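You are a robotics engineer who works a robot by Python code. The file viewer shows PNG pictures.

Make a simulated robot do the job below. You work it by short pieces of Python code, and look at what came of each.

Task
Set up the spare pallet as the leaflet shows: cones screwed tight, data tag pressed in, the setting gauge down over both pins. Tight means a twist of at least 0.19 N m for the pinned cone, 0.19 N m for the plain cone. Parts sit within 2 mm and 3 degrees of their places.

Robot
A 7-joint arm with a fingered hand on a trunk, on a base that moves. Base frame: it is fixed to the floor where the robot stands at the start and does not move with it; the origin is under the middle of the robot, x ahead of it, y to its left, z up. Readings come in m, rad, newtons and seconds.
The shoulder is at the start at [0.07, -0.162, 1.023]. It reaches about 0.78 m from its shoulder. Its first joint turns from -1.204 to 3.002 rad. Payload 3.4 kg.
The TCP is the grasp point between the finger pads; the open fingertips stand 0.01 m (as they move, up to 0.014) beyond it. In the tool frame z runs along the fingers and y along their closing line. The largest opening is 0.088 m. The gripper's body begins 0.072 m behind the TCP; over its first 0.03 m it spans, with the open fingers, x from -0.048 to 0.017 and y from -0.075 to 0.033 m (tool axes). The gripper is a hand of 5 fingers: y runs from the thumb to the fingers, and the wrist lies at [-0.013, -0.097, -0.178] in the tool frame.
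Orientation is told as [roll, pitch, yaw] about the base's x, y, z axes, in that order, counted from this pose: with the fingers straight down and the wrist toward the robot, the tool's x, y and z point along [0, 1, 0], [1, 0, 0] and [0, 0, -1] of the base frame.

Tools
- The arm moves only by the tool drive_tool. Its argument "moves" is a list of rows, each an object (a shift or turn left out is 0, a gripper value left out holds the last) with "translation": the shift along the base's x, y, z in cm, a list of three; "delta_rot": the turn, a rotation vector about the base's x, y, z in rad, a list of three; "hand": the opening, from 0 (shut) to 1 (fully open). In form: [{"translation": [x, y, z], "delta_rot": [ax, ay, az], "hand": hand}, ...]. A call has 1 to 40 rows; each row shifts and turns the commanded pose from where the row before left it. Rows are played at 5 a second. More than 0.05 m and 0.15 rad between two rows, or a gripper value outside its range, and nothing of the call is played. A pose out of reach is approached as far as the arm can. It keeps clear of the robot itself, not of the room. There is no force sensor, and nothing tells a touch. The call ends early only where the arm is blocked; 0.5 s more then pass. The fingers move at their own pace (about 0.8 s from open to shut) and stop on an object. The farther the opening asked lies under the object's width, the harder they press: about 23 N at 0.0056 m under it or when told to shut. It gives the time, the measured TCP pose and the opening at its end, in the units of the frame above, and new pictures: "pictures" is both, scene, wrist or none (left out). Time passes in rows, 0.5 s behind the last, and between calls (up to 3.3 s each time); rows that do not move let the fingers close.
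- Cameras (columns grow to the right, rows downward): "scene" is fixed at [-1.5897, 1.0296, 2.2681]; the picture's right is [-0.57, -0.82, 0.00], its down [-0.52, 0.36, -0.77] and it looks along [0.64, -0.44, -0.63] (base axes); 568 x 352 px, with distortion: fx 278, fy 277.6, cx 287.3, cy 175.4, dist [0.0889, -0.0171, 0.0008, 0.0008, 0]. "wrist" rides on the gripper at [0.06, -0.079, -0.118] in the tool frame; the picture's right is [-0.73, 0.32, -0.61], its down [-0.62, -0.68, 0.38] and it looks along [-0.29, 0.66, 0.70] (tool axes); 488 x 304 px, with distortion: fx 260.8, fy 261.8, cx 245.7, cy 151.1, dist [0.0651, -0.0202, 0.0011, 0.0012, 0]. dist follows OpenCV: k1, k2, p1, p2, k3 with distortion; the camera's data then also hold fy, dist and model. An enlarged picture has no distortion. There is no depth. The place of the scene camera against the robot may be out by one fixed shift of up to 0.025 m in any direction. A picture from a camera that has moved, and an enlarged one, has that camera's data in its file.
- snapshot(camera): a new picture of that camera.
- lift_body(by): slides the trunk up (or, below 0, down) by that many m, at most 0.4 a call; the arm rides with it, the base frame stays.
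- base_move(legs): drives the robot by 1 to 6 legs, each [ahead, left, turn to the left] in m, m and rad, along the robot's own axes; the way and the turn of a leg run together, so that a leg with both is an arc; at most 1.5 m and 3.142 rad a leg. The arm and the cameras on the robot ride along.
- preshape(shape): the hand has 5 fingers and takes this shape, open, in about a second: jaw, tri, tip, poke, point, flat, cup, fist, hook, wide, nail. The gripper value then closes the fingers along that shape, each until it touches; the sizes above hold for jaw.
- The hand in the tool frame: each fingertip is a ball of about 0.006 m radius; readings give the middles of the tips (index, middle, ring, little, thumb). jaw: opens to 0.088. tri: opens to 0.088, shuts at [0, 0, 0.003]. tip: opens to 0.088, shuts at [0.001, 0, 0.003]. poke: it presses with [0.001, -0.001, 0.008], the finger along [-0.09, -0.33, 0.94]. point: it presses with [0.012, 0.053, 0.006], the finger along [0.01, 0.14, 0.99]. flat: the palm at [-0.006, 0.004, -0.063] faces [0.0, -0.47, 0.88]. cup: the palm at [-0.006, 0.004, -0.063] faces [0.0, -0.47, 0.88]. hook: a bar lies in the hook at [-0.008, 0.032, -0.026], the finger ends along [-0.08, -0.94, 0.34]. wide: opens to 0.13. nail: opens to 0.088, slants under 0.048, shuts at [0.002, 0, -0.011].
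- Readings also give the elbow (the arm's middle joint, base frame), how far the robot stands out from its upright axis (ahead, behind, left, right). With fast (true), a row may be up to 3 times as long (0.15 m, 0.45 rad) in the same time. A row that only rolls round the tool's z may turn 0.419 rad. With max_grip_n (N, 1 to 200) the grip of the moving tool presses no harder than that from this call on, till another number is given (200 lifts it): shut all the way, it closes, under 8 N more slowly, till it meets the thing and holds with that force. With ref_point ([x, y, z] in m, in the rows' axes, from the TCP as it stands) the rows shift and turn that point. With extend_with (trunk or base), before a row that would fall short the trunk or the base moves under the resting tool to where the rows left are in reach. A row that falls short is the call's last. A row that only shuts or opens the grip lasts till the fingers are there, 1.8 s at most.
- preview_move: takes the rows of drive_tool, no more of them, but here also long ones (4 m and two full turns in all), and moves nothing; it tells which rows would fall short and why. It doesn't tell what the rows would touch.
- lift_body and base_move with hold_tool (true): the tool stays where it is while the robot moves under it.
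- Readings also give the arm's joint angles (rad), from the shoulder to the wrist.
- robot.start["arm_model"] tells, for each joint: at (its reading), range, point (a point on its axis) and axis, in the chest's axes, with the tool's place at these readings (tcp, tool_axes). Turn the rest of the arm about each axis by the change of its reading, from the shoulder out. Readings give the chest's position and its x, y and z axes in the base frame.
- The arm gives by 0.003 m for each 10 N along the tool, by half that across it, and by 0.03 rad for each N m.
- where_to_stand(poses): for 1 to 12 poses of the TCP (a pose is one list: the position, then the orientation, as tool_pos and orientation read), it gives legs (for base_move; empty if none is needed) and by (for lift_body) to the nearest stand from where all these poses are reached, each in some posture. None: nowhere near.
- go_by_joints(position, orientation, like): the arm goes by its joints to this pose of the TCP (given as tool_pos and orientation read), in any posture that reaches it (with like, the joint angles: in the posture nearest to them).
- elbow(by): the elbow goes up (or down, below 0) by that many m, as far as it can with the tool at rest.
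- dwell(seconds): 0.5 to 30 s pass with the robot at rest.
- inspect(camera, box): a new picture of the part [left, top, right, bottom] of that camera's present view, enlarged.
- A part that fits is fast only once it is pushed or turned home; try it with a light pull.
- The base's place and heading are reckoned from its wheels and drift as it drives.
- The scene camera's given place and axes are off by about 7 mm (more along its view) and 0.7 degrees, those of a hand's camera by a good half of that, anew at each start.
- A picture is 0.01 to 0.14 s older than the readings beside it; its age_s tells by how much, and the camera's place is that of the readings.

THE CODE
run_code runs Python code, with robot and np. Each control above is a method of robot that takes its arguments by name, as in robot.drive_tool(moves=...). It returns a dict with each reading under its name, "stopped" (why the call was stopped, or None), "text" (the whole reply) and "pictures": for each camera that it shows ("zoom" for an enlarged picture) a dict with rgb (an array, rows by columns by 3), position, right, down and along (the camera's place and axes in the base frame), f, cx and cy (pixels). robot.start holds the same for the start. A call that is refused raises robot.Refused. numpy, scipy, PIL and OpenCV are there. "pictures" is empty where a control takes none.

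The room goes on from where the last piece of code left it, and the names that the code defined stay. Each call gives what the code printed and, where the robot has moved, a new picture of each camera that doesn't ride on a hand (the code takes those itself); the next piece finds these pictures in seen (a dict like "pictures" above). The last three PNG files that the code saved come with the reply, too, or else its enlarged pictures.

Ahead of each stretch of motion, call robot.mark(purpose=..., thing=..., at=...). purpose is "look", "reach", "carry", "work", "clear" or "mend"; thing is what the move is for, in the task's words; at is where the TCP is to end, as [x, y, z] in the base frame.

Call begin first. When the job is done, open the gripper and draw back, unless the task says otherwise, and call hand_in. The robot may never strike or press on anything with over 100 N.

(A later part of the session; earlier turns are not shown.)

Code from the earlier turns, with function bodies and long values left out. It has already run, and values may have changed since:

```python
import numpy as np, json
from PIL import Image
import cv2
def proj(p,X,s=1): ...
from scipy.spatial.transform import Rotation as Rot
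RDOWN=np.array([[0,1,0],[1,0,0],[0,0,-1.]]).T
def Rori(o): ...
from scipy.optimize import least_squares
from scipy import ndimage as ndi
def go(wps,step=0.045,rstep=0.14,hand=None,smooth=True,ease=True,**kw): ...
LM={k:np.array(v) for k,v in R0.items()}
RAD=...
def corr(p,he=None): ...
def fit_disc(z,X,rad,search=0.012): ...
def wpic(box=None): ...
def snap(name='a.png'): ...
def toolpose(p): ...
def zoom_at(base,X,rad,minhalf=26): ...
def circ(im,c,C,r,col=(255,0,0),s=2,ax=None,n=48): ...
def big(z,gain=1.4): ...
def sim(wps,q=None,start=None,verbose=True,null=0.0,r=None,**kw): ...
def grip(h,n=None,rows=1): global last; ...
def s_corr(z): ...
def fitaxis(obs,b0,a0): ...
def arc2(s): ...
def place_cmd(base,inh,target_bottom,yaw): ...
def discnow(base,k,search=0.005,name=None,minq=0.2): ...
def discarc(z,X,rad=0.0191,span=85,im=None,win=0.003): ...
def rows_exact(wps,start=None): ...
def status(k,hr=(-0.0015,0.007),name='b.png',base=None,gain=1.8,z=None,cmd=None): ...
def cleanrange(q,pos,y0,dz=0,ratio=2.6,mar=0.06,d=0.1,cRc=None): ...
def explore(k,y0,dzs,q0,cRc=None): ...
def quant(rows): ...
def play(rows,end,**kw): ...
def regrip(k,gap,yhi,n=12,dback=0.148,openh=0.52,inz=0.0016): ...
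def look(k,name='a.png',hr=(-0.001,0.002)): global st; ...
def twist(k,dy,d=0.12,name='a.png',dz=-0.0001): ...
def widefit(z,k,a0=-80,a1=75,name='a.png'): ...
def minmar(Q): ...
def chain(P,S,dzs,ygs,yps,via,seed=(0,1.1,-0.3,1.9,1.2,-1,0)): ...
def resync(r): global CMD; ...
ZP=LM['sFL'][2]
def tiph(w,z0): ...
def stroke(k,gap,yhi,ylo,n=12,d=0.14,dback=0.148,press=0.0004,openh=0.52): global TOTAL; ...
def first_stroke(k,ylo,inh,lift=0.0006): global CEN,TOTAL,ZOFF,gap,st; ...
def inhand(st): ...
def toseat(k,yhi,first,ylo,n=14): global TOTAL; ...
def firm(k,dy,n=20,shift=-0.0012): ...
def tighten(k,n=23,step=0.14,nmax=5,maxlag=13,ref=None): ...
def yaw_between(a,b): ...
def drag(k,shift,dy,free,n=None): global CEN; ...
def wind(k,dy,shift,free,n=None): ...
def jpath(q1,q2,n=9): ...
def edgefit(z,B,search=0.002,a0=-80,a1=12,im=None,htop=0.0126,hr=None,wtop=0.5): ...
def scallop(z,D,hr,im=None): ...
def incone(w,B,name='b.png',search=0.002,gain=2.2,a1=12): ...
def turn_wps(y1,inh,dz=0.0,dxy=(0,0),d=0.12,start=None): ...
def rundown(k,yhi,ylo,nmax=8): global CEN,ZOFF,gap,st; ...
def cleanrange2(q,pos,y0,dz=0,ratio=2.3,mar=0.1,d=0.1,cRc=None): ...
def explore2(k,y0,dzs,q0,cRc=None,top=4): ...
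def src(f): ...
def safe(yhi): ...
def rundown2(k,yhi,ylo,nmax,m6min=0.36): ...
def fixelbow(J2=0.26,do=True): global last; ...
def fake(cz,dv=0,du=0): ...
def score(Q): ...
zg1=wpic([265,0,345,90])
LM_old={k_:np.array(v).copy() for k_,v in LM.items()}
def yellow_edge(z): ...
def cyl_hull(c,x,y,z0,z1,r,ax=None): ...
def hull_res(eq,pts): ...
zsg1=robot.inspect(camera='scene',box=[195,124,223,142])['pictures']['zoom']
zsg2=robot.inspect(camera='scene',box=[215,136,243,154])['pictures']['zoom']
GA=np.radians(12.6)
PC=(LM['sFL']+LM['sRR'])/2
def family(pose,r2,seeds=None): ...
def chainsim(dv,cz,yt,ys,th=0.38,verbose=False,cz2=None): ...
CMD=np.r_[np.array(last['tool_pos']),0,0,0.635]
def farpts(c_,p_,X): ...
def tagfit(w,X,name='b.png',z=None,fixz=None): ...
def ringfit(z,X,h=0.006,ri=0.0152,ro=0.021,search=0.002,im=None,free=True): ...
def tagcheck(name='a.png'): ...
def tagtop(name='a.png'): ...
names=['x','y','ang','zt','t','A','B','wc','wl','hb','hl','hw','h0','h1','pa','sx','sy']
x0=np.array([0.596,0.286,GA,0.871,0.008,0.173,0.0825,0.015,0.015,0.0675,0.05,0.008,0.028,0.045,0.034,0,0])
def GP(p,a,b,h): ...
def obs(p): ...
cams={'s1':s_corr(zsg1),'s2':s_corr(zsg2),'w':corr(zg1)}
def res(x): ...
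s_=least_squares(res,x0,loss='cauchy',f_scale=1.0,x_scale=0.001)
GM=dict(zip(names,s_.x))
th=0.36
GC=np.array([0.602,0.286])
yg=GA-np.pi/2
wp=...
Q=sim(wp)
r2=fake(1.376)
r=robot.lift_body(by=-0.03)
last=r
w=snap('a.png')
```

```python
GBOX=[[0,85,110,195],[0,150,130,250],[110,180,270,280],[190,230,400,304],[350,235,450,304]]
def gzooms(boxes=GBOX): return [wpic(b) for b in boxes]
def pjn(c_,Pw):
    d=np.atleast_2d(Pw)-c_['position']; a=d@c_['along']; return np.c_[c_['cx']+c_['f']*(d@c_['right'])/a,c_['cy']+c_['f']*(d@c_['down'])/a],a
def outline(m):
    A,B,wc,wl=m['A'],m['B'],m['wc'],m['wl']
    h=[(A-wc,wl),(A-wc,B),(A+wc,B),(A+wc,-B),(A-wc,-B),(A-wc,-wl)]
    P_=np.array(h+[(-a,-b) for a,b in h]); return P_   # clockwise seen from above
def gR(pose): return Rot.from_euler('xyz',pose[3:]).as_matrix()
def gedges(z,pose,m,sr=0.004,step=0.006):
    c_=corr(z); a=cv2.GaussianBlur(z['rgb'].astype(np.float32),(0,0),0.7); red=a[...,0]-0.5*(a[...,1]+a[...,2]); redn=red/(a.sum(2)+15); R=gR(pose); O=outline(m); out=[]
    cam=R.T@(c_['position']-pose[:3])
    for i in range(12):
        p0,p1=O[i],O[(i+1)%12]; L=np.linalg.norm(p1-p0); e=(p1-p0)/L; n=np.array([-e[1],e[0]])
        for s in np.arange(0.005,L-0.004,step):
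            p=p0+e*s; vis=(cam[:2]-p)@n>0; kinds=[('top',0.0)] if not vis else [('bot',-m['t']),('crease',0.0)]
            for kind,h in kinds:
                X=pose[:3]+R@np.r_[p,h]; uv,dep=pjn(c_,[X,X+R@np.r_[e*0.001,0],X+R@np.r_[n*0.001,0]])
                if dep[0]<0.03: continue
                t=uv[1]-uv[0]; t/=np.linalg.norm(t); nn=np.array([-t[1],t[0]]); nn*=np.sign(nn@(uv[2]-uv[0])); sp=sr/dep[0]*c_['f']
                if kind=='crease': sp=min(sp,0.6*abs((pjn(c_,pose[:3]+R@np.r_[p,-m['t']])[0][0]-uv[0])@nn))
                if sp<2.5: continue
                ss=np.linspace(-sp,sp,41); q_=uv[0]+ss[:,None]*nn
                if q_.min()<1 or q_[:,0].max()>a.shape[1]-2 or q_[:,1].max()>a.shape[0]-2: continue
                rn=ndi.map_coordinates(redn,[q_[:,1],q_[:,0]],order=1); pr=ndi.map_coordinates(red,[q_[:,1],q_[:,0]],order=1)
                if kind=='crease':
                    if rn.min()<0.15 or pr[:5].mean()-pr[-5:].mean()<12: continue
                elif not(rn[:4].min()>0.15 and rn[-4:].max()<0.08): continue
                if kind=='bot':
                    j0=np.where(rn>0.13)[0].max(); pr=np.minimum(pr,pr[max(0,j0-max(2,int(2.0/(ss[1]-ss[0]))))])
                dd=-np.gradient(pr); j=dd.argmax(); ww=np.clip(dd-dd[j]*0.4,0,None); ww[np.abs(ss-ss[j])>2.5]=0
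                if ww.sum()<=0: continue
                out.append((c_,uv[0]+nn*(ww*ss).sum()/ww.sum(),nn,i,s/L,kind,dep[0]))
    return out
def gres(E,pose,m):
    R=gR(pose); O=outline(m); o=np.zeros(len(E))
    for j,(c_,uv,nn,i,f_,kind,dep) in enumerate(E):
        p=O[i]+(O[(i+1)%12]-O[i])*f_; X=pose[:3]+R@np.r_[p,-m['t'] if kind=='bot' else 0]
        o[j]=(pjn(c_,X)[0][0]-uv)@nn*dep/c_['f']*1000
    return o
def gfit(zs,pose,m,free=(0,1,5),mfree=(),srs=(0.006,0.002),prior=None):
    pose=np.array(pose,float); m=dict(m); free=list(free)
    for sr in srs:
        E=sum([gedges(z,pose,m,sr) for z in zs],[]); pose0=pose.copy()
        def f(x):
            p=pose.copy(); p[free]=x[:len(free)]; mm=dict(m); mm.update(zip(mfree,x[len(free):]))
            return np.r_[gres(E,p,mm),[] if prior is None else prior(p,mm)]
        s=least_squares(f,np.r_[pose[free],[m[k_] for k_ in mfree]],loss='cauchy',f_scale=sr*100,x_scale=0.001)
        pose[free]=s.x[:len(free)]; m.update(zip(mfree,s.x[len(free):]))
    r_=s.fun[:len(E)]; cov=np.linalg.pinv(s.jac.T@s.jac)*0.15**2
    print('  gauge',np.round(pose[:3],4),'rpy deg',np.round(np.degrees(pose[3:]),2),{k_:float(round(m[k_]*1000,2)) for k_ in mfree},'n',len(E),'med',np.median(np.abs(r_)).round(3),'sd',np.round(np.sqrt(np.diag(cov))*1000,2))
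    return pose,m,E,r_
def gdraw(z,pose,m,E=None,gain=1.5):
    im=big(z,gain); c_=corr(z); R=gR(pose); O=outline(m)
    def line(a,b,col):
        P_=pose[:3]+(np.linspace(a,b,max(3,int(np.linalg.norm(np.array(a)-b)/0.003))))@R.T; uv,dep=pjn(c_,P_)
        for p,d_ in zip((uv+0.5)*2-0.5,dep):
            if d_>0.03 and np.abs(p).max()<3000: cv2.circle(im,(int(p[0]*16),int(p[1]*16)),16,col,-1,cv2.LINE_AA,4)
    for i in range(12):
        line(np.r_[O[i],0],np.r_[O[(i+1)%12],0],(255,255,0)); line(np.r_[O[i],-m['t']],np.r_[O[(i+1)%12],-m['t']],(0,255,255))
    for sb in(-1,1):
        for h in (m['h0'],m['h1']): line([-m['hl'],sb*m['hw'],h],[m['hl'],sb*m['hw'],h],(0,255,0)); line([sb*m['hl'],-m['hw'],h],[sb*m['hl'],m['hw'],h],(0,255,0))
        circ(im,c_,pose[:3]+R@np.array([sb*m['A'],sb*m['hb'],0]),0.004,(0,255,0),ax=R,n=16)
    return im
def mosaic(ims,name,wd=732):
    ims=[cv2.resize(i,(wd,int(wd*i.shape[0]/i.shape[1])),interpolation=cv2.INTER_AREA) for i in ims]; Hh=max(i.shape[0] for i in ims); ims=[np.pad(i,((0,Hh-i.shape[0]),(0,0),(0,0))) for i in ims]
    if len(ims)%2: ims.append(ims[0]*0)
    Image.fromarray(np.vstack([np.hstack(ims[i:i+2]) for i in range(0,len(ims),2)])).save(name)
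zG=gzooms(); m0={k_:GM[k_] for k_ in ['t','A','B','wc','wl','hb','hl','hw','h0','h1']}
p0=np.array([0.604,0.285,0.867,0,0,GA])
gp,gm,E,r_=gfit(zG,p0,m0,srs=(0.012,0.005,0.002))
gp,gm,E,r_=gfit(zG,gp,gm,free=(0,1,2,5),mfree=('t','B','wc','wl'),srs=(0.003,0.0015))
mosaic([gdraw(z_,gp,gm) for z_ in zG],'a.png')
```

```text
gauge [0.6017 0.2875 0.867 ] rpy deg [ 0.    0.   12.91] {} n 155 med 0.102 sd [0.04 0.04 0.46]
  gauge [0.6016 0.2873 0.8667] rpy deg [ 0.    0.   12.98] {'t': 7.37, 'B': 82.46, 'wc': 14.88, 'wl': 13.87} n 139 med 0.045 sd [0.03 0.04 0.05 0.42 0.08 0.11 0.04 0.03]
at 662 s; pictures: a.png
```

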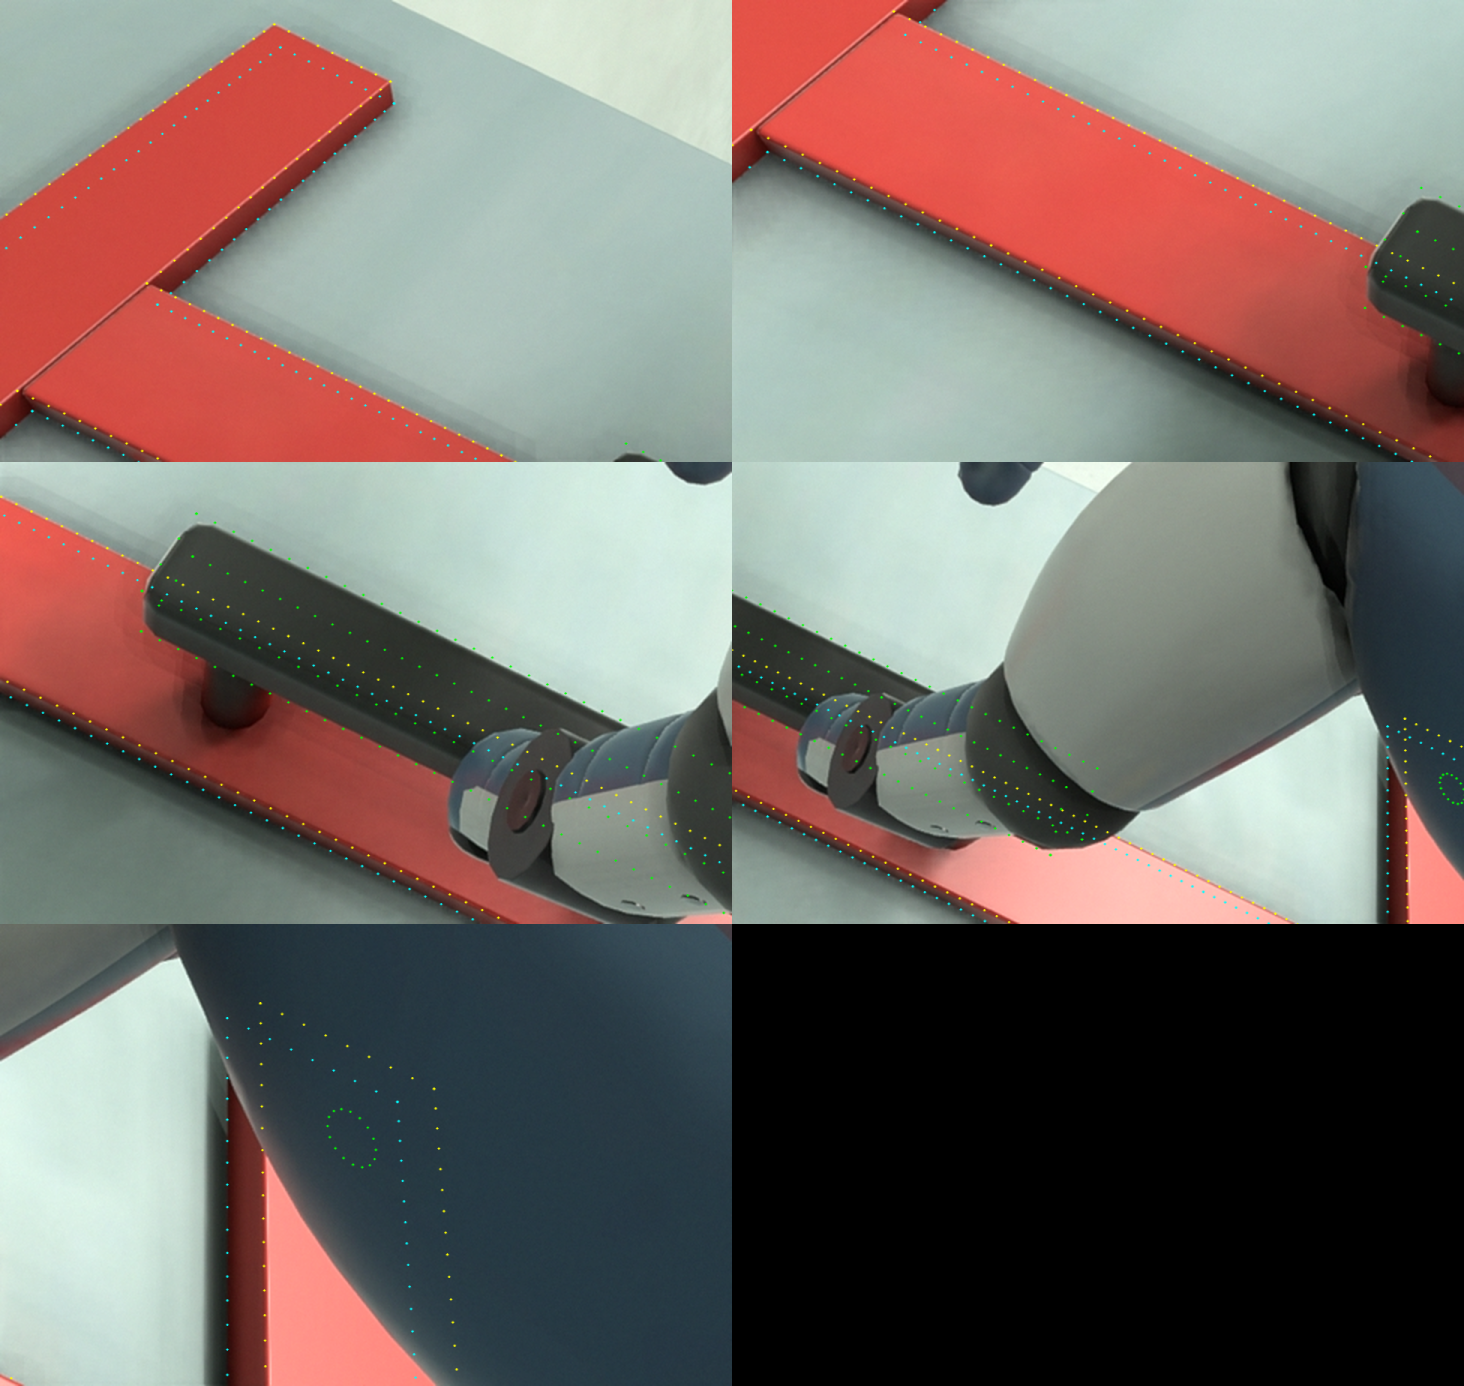

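```python
dl=LM_old; print('A',(np.linalg.norm(dl['sFL']-dl['sFR'])+np.linalg.norm(dl['sRL']-dl['sRR']))/4,'hb',(np.linalg.norm(dl['sFL']-dl['sRL'])+np.linalg.norm(dl['sFR']-dl['sRR']))/4)
gm['A']=0.1728; gm['hb']=0.0677
gp,gm,E,r_=gfit(zG,gp,gm,free=(0,1,2,5),mfree=('t','B','wc','wl'),srs=(0.003,0.0015))
gp6,_,_,_=gfit(zG,gp,gm,free=(0,1,2,3,4,5),srs=(0.002,0.0015))
tp=toolpose(w); print(tp)
HC=gp[:3]+[0,0,0.0358]; yg=CMD[5]+(gp[5]-np.pi/2-tp[5])
Rg=Rori([th,0,gp[5]-np.pi/2]); tcp=HC-Rg@np.array([0,-0.0005,0.003])
tgt=np.r_[CMD[:3]+tcp-w['tcp'],th,0,yg]; print(tgt)
Q=sim([tgt],step=0.02)
r=go([np.r_[tgt[:2],tgt[2]+0.028,tgt[3:]],tgt],step=0.018,hand=0.42)
w=snap('a.png'); zG2=gzooms([[0,40,130,170],[0,110,150,230],[120,150,290,270],[200,200,400,304],[350,215,470,304]])
gp2,_,E,r_=gfit(zG2,gp,gm,free=(0,1,2,5),srs=(0.004,0.0015))
print('handle centre in tool',w['Rt'].T@(gp2[:3]+[0,0,0.0365]-w['tcp'])*1000, 'yaw diff mrad',(gp2[5]-np.pi/2-toolpose(w)[5])*1000)
mosaic([gdraw(z_,gp2,gm) for z_ in zG2[:4]],'b.png')
```

```text
A 0.17308175118834623 hb 0.06755480266332273
  gauge [0.6016 0.2878 0.8681] rpy deg [ 0.    0.   12.98] {'t': 7.31, 'B': 81.91, 'wc': 14.78, 'wl': 13.79} n 143 med 0.044 sd [0.04 0.04 0.05 0.41 0.08 0.11 0.04 0.02]
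  gauge [0.6017 0.2878 0.868 ] rpy deg [-0.14  0.05 12.96] {} n 144 med 0.043 sd [0.2  0.06 0.1  1.99 1.37 0.69]
[ 0.6005  0.2834  0.9547  0.3565  0.0004 -1.3491]
[ 0.6022  0.2896  0.9071  0.36    0.     -1.3461]
rows 3 end [ 0.59  0.89 -0.96  0.78  0.42 -0.83  2.17] margin [1.73 1.29 1.6  0.74 2.39 0.44 0.83] maxstep [0.01 0.05 0.01 0.1  0.02 0.05 0.01] min|J6| 0.83 err 0.0 elbow [0.2874 0.365  1.2116]
t 663.3 pos [0.6015, 0.2881, 0.9067] ori [0.355, 0.002, -1.347] err mm/mrad [-0.7 -1.5 -0.4 -5.   2.  -0.9] gap 0.0364 q [0.586, 0.883, -0.944, 0.759, 0.419, -0.824, 2.149] chest z 1.3809
  gauge [0.6027 0.2881 0.8671] rpy deg [ 0.  0. 13.] {} n 125 med 0.067 sd [0.21 0.07 0.2  0.25]
handle centre in tool [ 0.0461 -0.141   2.8253] yaw diff mrad 4.323512949419017
at 663 s; pictures: scene, a.png, b.png
```

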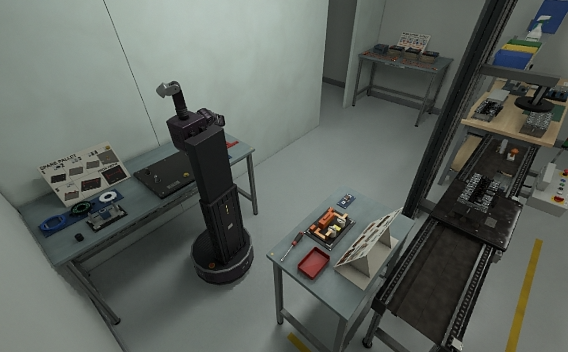

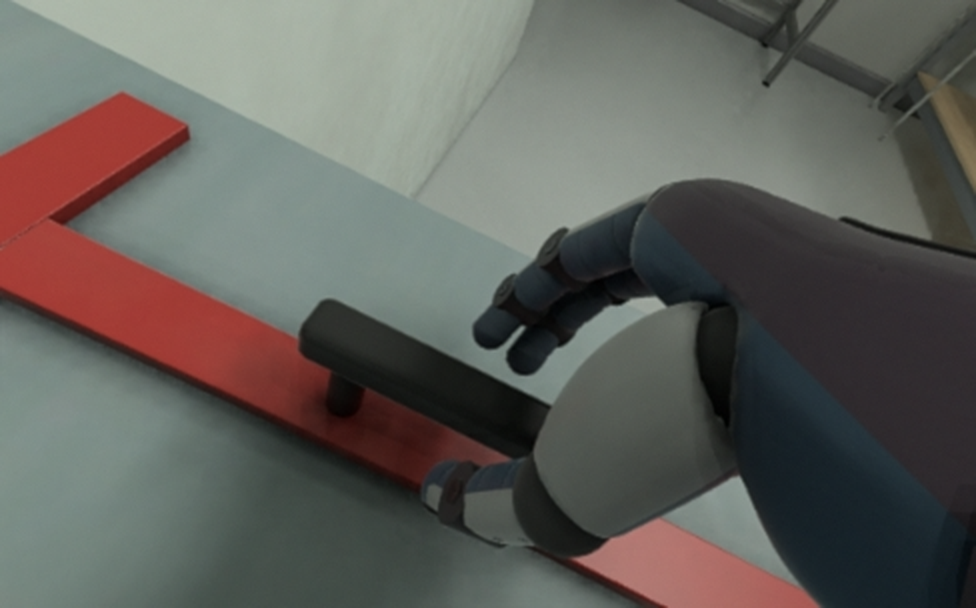

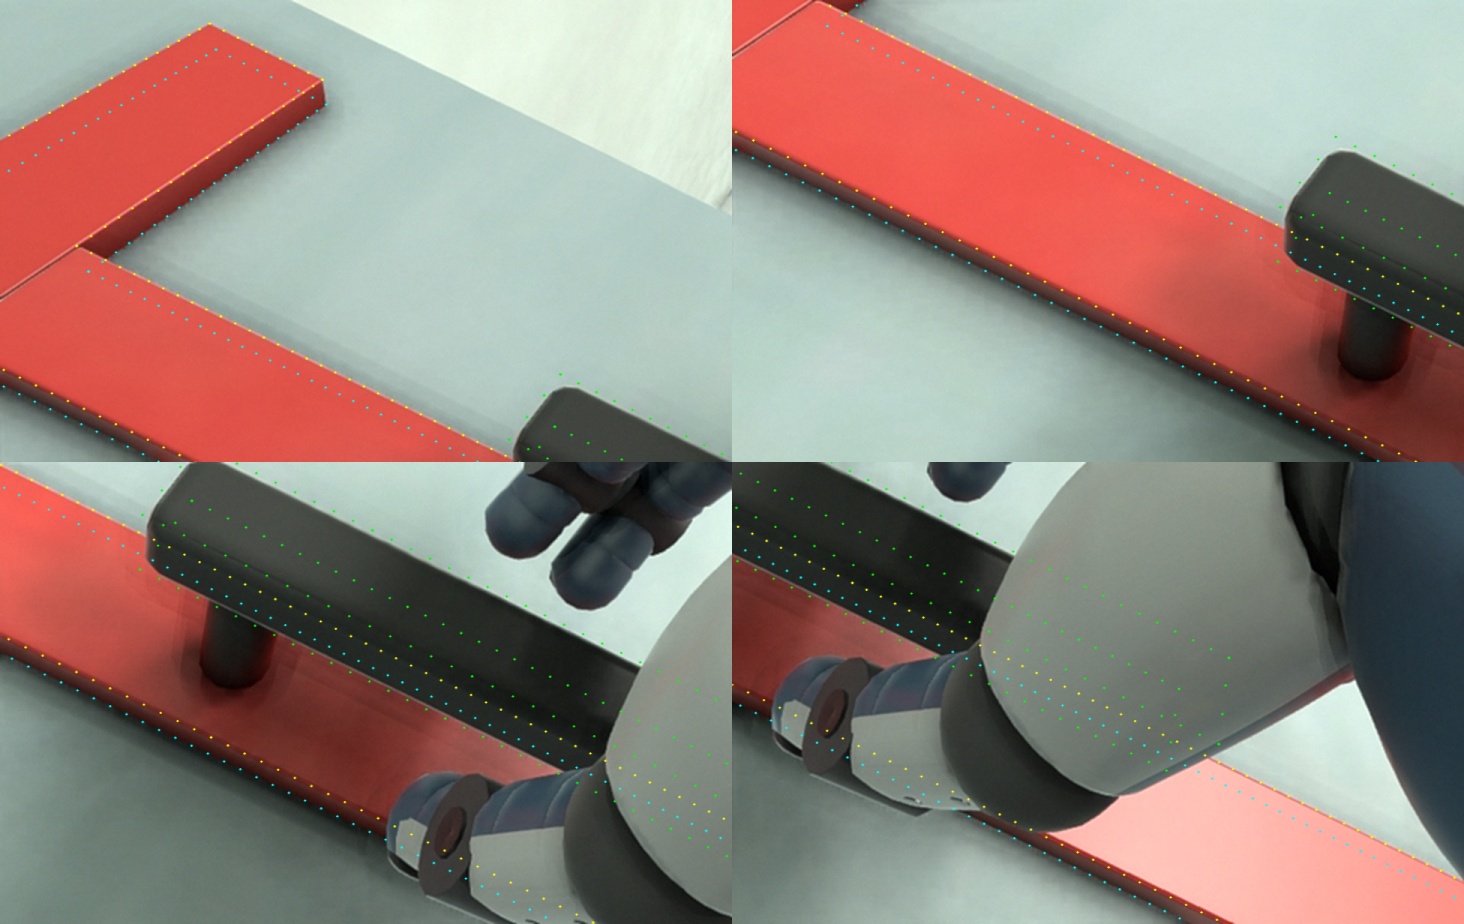

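```python
t2=CMD-[0,0,0.001,0,0,0]
r=play(rows_exact([t2])+[{'hand':0.0}],t2,max_grip_n=200); print(last['fingertips'])
robot.mark(purpose='carry',thing='setting gauge',at=[float(PC[0]),float(PC[1]),0.984])
wp=[CMD+[0,0,d_,0,0,0] for d_ in (0.002,0.005,0.009,0.013)]
r=play(rows_exact(wp),wp[-1]); print(last['fingertips'])
GB2=[[0,40,130,170],[0,110,150,230],[120,150,290,270],[250,225,430,304]]
w=snap('a.png'); zG3=gzooms(GB2)
g0=gp2.copy(); g0[2]+=0.012
gp3,_,E,r_=gfit(zG3,g0,gm,free=(0,1,2,3,4,5),srs=(0.008,0.004,0.0015))
print('handle centre in tool',w['Rt'].T@(gp3[:3]+gR(gp3)@[0,0,0.0365]-w['tcp'])*1000)
mosaic([gdraw(z_,gp3,gm) for z_ in zG3],'b.png')
```

```text
t 665.8 pos [0.6012, 0.2878, 0.9066] ori [0.355, 0.0, -1.347] err mm/mrad [-1.  -1.8  0.5 -5.   0.  -0.9] gap 0.0096 q [0.586, 0.88, -0.944, 0.754, 0.415, -0.822, 2.15] chest z 1.3809
[[0.0054, 0.0095, 0.0036], [-0.0052, 0.0111, 0.0037], [-0.0198, -0.0063, -0.0531], [-0.0297, -0.0056, -0.0583], [-0.0002, -0.0117, 0.0017]]
t 667.1 pos [0.5997, 0.2878, 0.9191] ori [0.355, 0.002, -1.347] err mm/mrad [-2.5 -1.8  0.  -5.   2.  -0.9] gap 0.0092 q [0.567, 0.934, -0.934, 0.864, 0.424, -0.88, 2.166] chest z 1.3821
[[0.0054, 0.0095, 0.0036], [-0.0052, 0.0111, 0.0037], [-0.0218, -0.0038, -0.0547], [-0.0308, -0.004, -0.0589], [-0.0002, -0.0117, 0.0017]]
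  gauge [0.6007 0.2888 0.8821] rpy deg [ 0.27  0.63 13.22] {} n 151 med 0.049 sd [0.27 0.12 0.27 2.71 1.9  0.94]
handle centre in tool [ 0.7756 -0.948   1.6665]
at 667 s; pictures: scene, a.png, b.png
```

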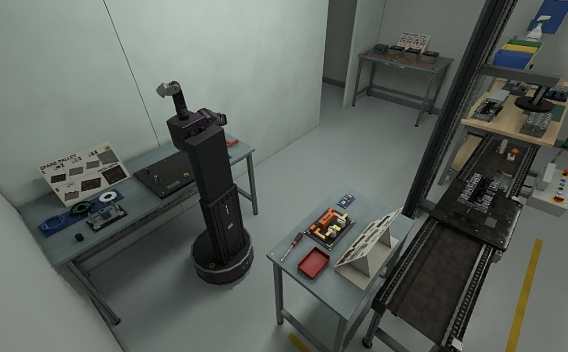

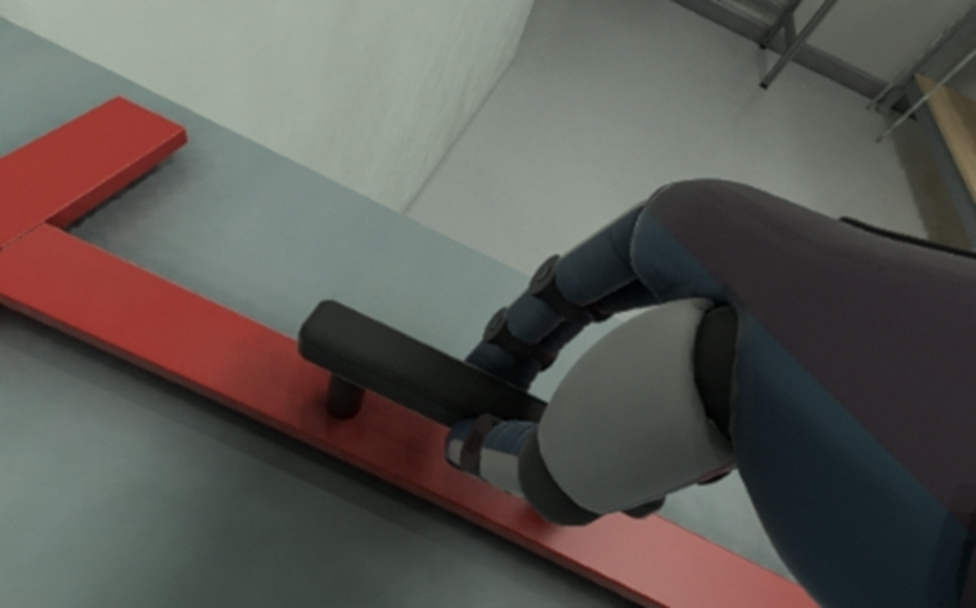

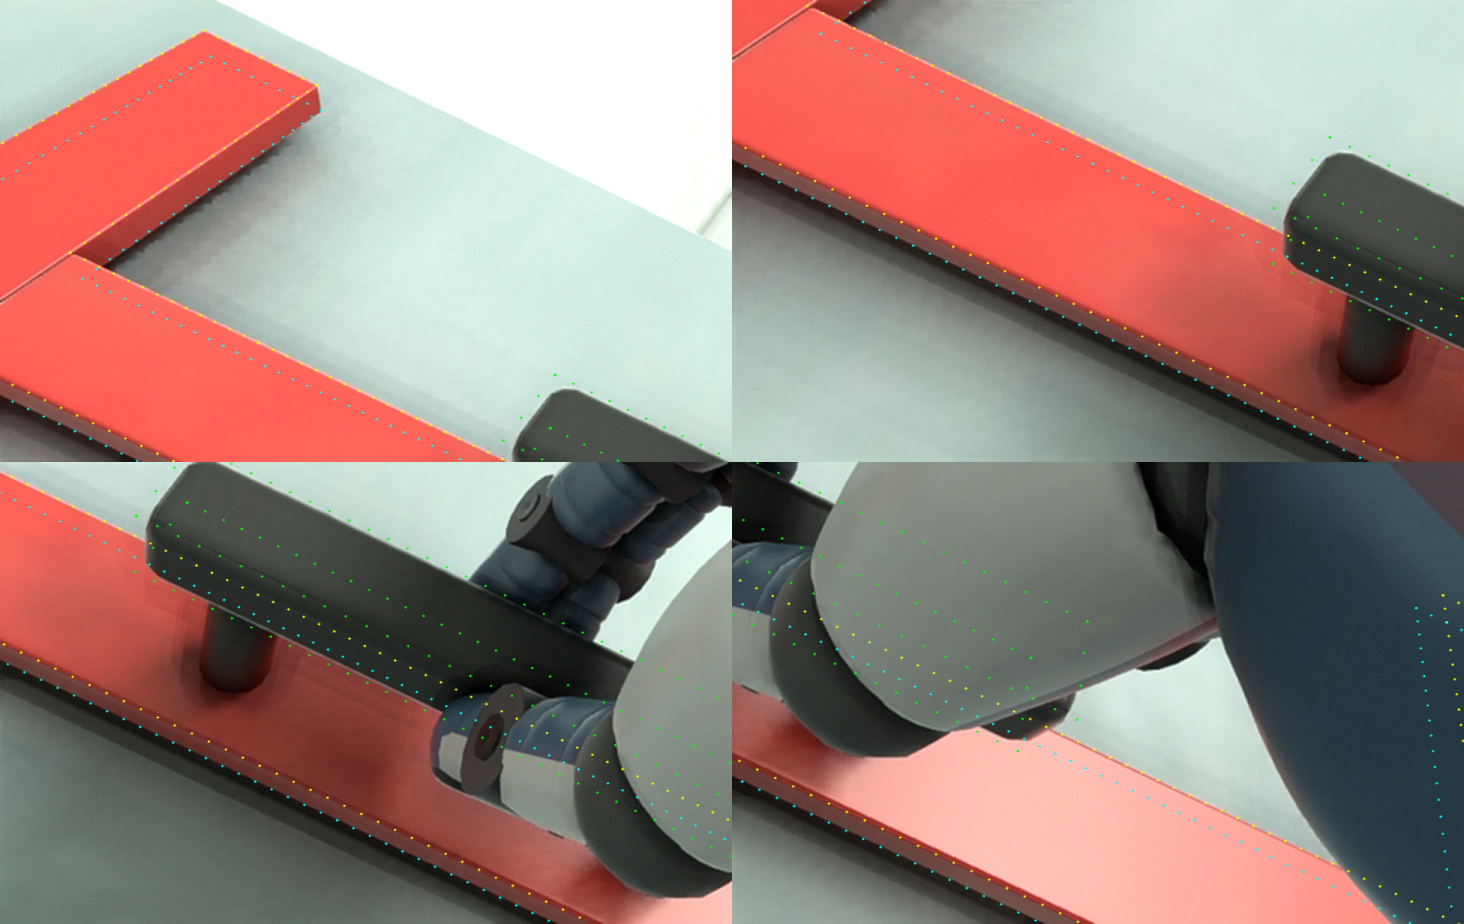

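```python
def inhandT(w,gp): return w['Rt'].T@(gp[:3]-w['tcp']), w['Rt'].T@gR(gp)
def cmd_for(w,gp,gt):
    """commanded pose that brings the gauge from gp to gt, given the present tool pose"""
    dR=gR(gt)@gR(gp).T; tcp=gt[:3]+dR@(w['tcp']-gp[:3]); Rn=dR@Rori(CMD[3:])
    return np.r_[CMD[:3]+tcp-w['tcp'],Rot.from_matrix(Rn@RDOWN.T).as_euler('xyz')]
PCn=PC[:2]+[-0.0004,-0.0013]; PA=np.radians(103.43); ZPIN=ZP+0.0615; ZSH=ZP+0.0492
tin,Rin=inhandT(w,gp3)
gt=np.r_[PCn,ZPIN+0.016+gm['t'],0,0,PA]
tgt=cmd_for(w,gp3,gt); print(tgt)
wp=[np.r_[CMD[0]-0.008,CMD[1]+0.012,0.965,CMD[3:5],CMD[5]+0.02],np.r_[0.555,0.38,1.02,CMD[3:5],CMD[5]+0.35],np.r_[0.46,0.6,1.03,tgt[3:5],CMD[5]+1.1],np.r_[tgt[0]+0.005,tgt[1]-0.012,1.026,tgt[3:5],tgt[5]-0.02],tgt]
Q=sim(wp,step=0.028,rstep=0.08); print(np.round(Q[::4],2))
```

```text
[ 0.3841  0.7659  1.01    0.371  -0.0047  0.2284]
rows 27 end [ 0.61  0.73 -1.23  2.09  0.19 -1.17  1.61] margin [1.6  1.13 1.33 0.33 2.4  0.22 0.77] maxstep [0.02 0.08 0.02 0.16 0.03 0.08 0.05] min|J6| 0.87 err 0.0 elbow [0.2906 0.4077 1.1839]
[[ 0.58  0.92 -0.93  0.84  0.42 -0.87  2.16]
 [ 0.52  1.15 -0.91  1.34  0.46 -1.09  2.23]
 [ 0.46  1.29 -0.94  1.73  0.42 -1.1   2.21]
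 [ 0.45  1.29 -0.97  1.95  0.33 -1.1   2.15]
 [ 0.47  1.21 -1.02  2.09  0.26 -1.12  2.02]
 [ 0.53  1.06 -1.08  2.17  0.23 -1.16  1.84]
 [ 0.61  0.86 -1.18  2.17  0.23 -1.18  1.66]]
at 667 s; pictures: none, as the robot has not moved
```

```python
r=go(wp,step=0.028,rstep=0.08); print(last['fingertips'])
w=snap('a.png'); zG4=gzooms(GB2)
def gguess(w): return np.r_[w['tcp']+w['Rt']@tin,Rot.from_matrix(w['Rt']@Rin).as_euler('xyz')]
gp4,_,E,r_=gfit(zG4,gguess(w),gm,free=(0,1,2,3,4,5),srs=(0.008,0.004,0.0015)); print('guess',gguess(w)[:3],np.degrees(gguess(w)[3:]))
mosaic([gdraw(z_,gp4,gm) for z_ in zG4],'b.png')
zsc=robot.inspect(camera='scene',box=[140,160,180,186])['pictures']['zoom']; Image.fromarray(big(zsc,2.0)).save('c.png')
```

```text
t 673.7 pos [0.3819, 0.7639, 1.0108] ori [0.372, -0.005, 0.228] err mm/mrad [-2.2 -2.   0.8  1.  -0.3 -0.4] gap 0.0083 q [0.62, 0.749, -1.244, 2.117, 0.192, -1.175, 1.623] chest z 1.3801
[[0.0054, 0.0095, 0.0036], [-0.0056, 0.0107, 0.0037], [-0.0218, -0.0038, -0.0547], [-0.0308, -0.004, -0.0589], [-0.0022, -0.012, 0.0033]]
  gauge [0.3816 0.7629 0.9709] rpy deg [  0.34  -0.39 105.51] {} n 132 med 0.045 sd [0.11 0.26 0.25 2.98 1.97 0.97]
guess [0.3808 0.7653 0.9733] [ -0.1124  -0.2833 103.5797]
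at 674 s; pictures: scene, a.png, b.png, c.png
```

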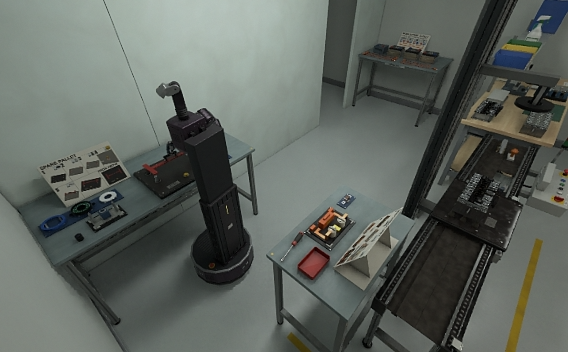

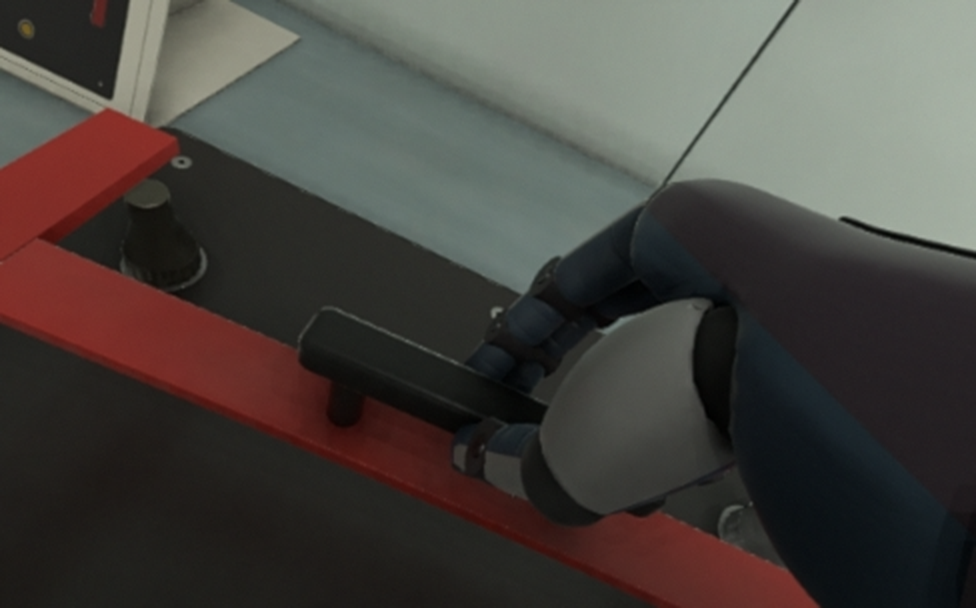

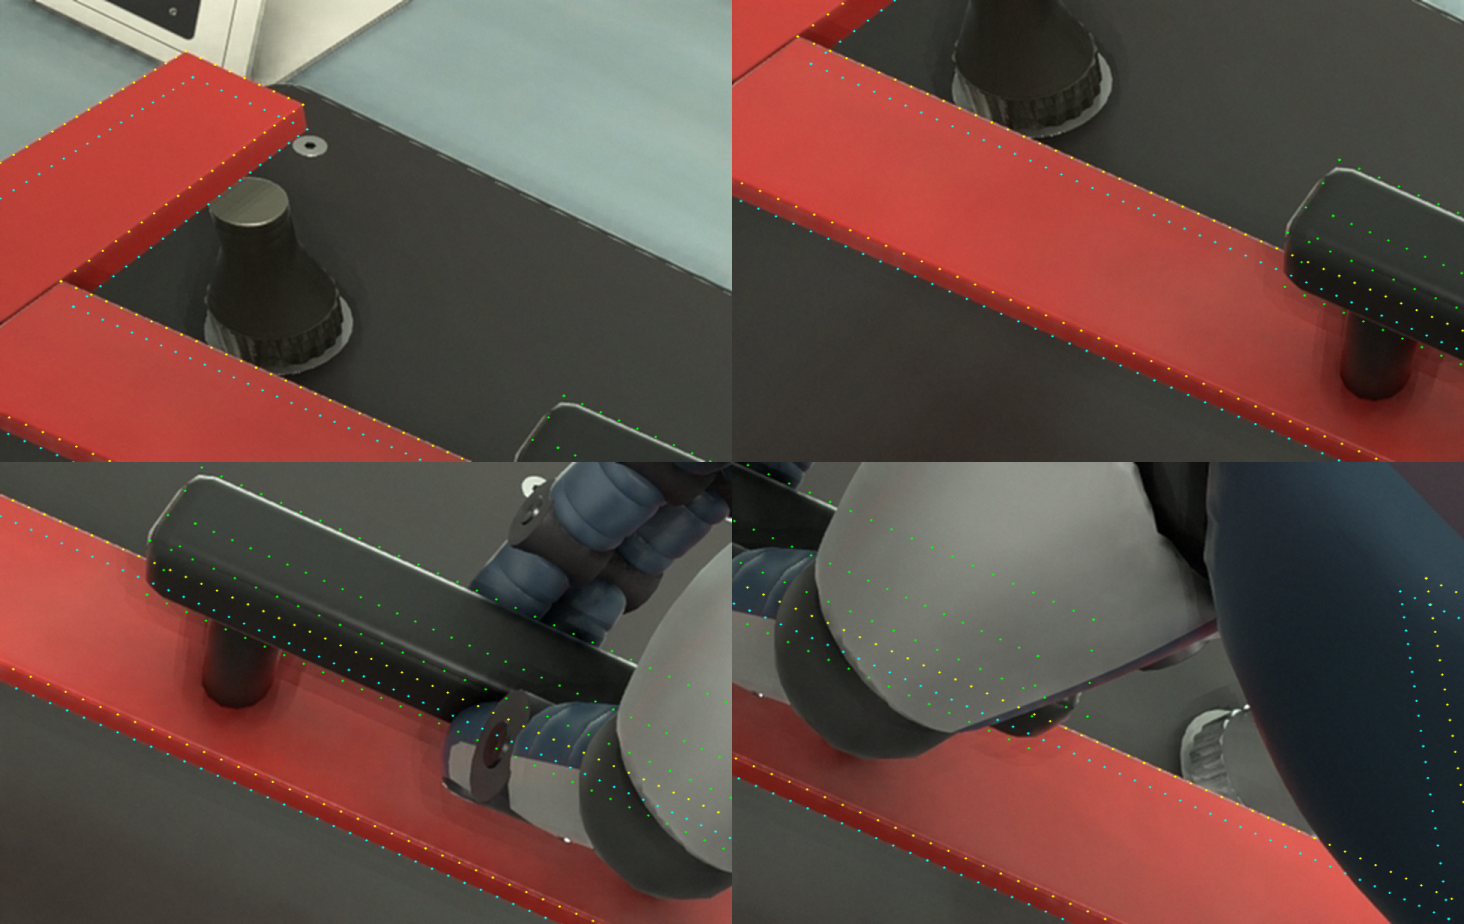

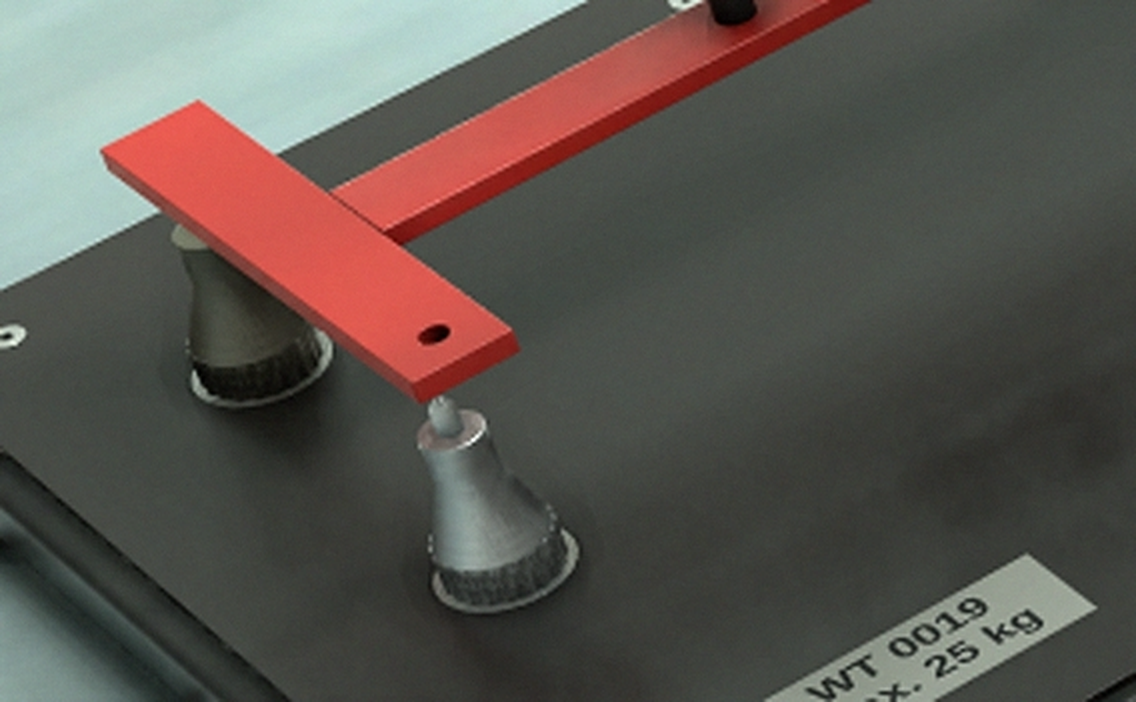

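```python
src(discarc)
def pallet_meas(w,show=True):
    out={}; ims=[]
    for k_ in ('sRL','sRR'):
        z=zoom_at(w,LM[k_],0.022); im=big(z,1.8); D,n=discarc(z,LM[k_]+[-0.0004,-0.0013,0],im=im); ims.append(im)
        if D is not None: out[k_]=D; print(k_,np.round((D-LM[k_])*1000,2),n)
    for k_,X,rad in (('scrRL',LM['scrRL'],RAD['scrRL']),('topRL',LM['sRL']+[0,0,0.0492],0.0086)):
        z=zoom_at(w,X,rad+0.004); f=fit_disc(z,X,rad,0.004)
        if f is not None: out[k_]=f[0]; print(k_,np.round((f[0]-X)*1000,2),round(f[1]*1000,2),f[2]); ims.append(f[3])
    if show: mosaic(ims,'a.png',500)
    return out
pm=pallet_meas(w); print(w['tcp'],toolpose(w))
```

```text
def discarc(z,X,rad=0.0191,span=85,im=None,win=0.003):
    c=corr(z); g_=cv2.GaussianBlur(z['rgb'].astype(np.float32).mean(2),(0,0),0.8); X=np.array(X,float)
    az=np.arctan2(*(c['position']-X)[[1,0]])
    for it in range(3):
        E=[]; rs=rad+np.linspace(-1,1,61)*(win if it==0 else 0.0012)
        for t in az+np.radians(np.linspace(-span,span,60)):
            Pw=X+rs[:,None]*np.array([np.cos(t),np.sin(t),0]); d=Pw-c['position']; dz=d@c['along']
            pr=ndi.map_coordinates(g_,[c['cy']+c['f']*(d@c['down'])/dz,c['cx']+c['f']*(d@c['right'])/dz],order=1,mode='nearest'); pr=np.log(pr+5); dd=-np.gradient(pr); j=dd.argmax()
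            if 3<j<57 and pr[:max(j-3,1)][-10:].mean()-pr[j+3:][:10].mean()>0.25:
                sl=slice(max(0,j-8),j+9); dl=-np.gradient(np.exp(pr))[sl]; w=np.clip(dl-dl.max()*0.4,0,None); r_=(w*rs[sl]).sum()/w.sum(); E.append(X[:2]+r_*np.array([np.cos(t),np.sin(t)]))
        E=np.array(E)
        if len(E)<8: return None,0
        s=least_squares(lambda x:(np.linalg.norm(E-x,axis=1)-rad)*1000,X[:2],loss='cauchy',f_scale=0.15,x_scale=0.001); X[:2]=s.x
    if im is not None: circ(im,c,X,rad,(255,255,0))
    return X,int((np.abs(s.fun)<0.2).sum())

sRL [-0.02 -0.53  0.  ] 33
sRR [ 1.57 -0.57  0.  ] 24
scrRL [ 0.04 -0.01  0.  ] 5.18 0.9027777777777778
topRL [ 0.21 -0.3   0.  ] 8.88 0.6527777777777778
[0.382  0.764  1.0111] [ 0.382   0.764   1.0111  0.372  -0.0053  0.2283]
at 674 s; pictures: a.png
```

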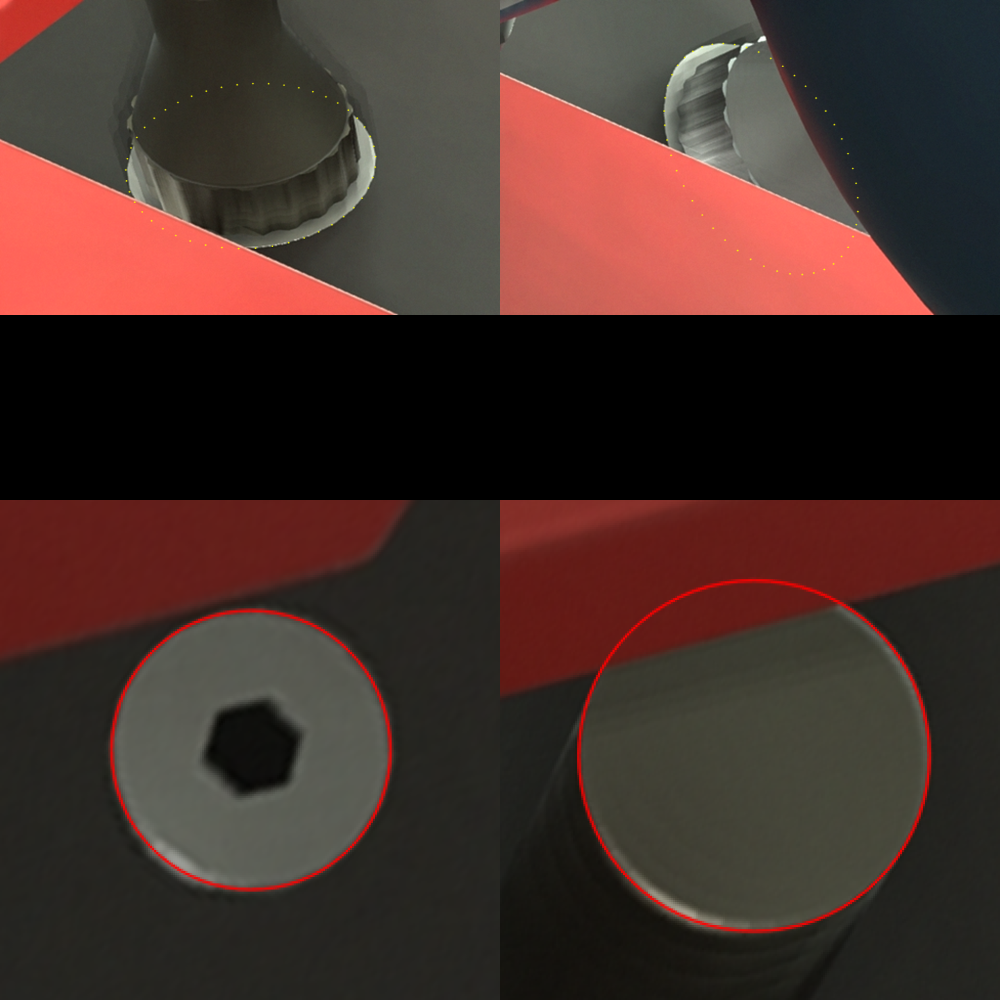

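```python
def pallet_pose(pm):
    src_=np.array([LM['sRL'][:2],LM['sRL'][:2],LM['scrRL'][:2],LM['sRR'][:2],LM['sRR'][:2]]); dst=np.array([pm['sRL'][:2],pm.get('topRL',pm['sRL'])[:2],pm.get('scrRL',LM['scrRL']+pm['sRL']-LM['sRL'])[:2],pm['sRR'][:2],pm['sRR'][:2]])
    def T(x,P_): c_,s_=np.cos(x[2]),np.sin(x[2]); d=P_-PC[:2]; return PC[:2]+x[:2]+d@np.array([[c_,s_],[-s_,c_]])
    x=least_squares(lambda x:(T(x,src_)-dst).ravel()*1000,np.zeros(3),x_scale=0.001).x
    return PC[:2]+x[:2],PA+x[2],T(x,LM['sFL'][:2]),T(x,LM['sRR'][:2])
def holes(gp):
    R=gR(gp); return [gp[:3]+R@np.array([s*gm['A'],s*gm['hb'],-gm['t']]) for s in (1,-1)]
def report(gp,pm):
    pc,pa,fl,rr=pallet_pose(pm); h=holes(gp)
    print('  pallet',pc,round(np.degrees(pa),2),'| pin-hole FL',np.round((np.r_[fl,ZPIN]-h[0])*1000,1),'RR',np.round((np.r_[rr,ZPIN]-h[1])*1000,1)); return pc,pa,fl,rr
pc,pa,fl,rr=report(gp4,pm)
def scenecheck(gp,fl,name='c.png',z=None):
    z=z or robot.inspect(camera='scene',box=[141,162,169,180])['pictures']['zoom']; cs=s_corr(z); im=big(z,2.0); R=gR(gp)
    D,n=None,0
    # shift of the scene view from the FL and RL discs
    g_=cv2.GaussianBlur(z['rgb'].astype(np.float32).mean(2),(0,0),0.8); best=None
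    t=np.arctan2(*(cs['position']-LM['sFL'])[[1,0]])+np.radians(np.linspace(-85,85,40)); e=np.c_[np.cos(t),np.sin(t),0*t]
    rl=np.r_[fl+LM['sRL'][:2]-LM['sFL'][:2],ZP]
    pin=np.vstack([pjn(cs,X+0.0182*e)[0] for X in (np.r_[fl,ZP],rl)]); pout=np.vstack([pjn(cs,X+0.0205*e)[0] for X in (np.r_[fl,ZP],rl)])
    for du in np.arange(-16,16,0.25):
        for dv_ in np.arange(-16,16,0.25):
            s=(ndi.map_coordinates(g_,[pin[:,1]+dv_,pin[:,0]+du],order=1)-ndi.map_coordinates(g_,[pout[:,1]+dv_,pout[:,0]+du],order=1)).mean()
            if best is None or s>best[0]: best=(s,du,dv_)
    cs=dict(cs); cs['cx']+=best[1]; cs['cy']+=best[2]; print('  scene shift px',best)
    circ(im,cs,np.r_[fl,ZP],0.0191,(255,255,0)); circ(im,cs,np.r_[fl,ZSH],0.0088,(255,255,0),n=20); circ(im,cs,np.r_[fl,ZPIN],0.0005,(0,255,255),n=4)
    circ(im,cs,gp[:3]+R@np.array([gm['A'],gm['hb'],0]),0.004,(0,255,0),ax=R,n=12); O=outline(gm)
    for i in range(12):
        for p in np.linspace(O[i],O[(i+1)%12],max(3,int(np.linalg.norm(O[i]-O[(i+1)%12])/0.004))):
            uv=proj(cs,gp[:3]+R@np.r_[p,0],2)
            if np.abs(uv).max()<3000: cv2.circle(im,(int(uv[0]*16),int(uv[1]*16)),16,(0,255,0),-1,cv2.LINE_AA,4)
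    Image.fromarray(im).save(name); return z,cs
zs_,cs=scenecheck(gp4,fl)
```

```text
pallet [0.3821 0.7654] 103.65 | pin-hole FL [  5.5   6.4 -15.4] RR [ -4.4  -1.4 -12.3]
  scene shift px (np.float32(18.157278), np.float64(3.0), np.float64(-1.0))
at 674 s; pictures: c.png
```

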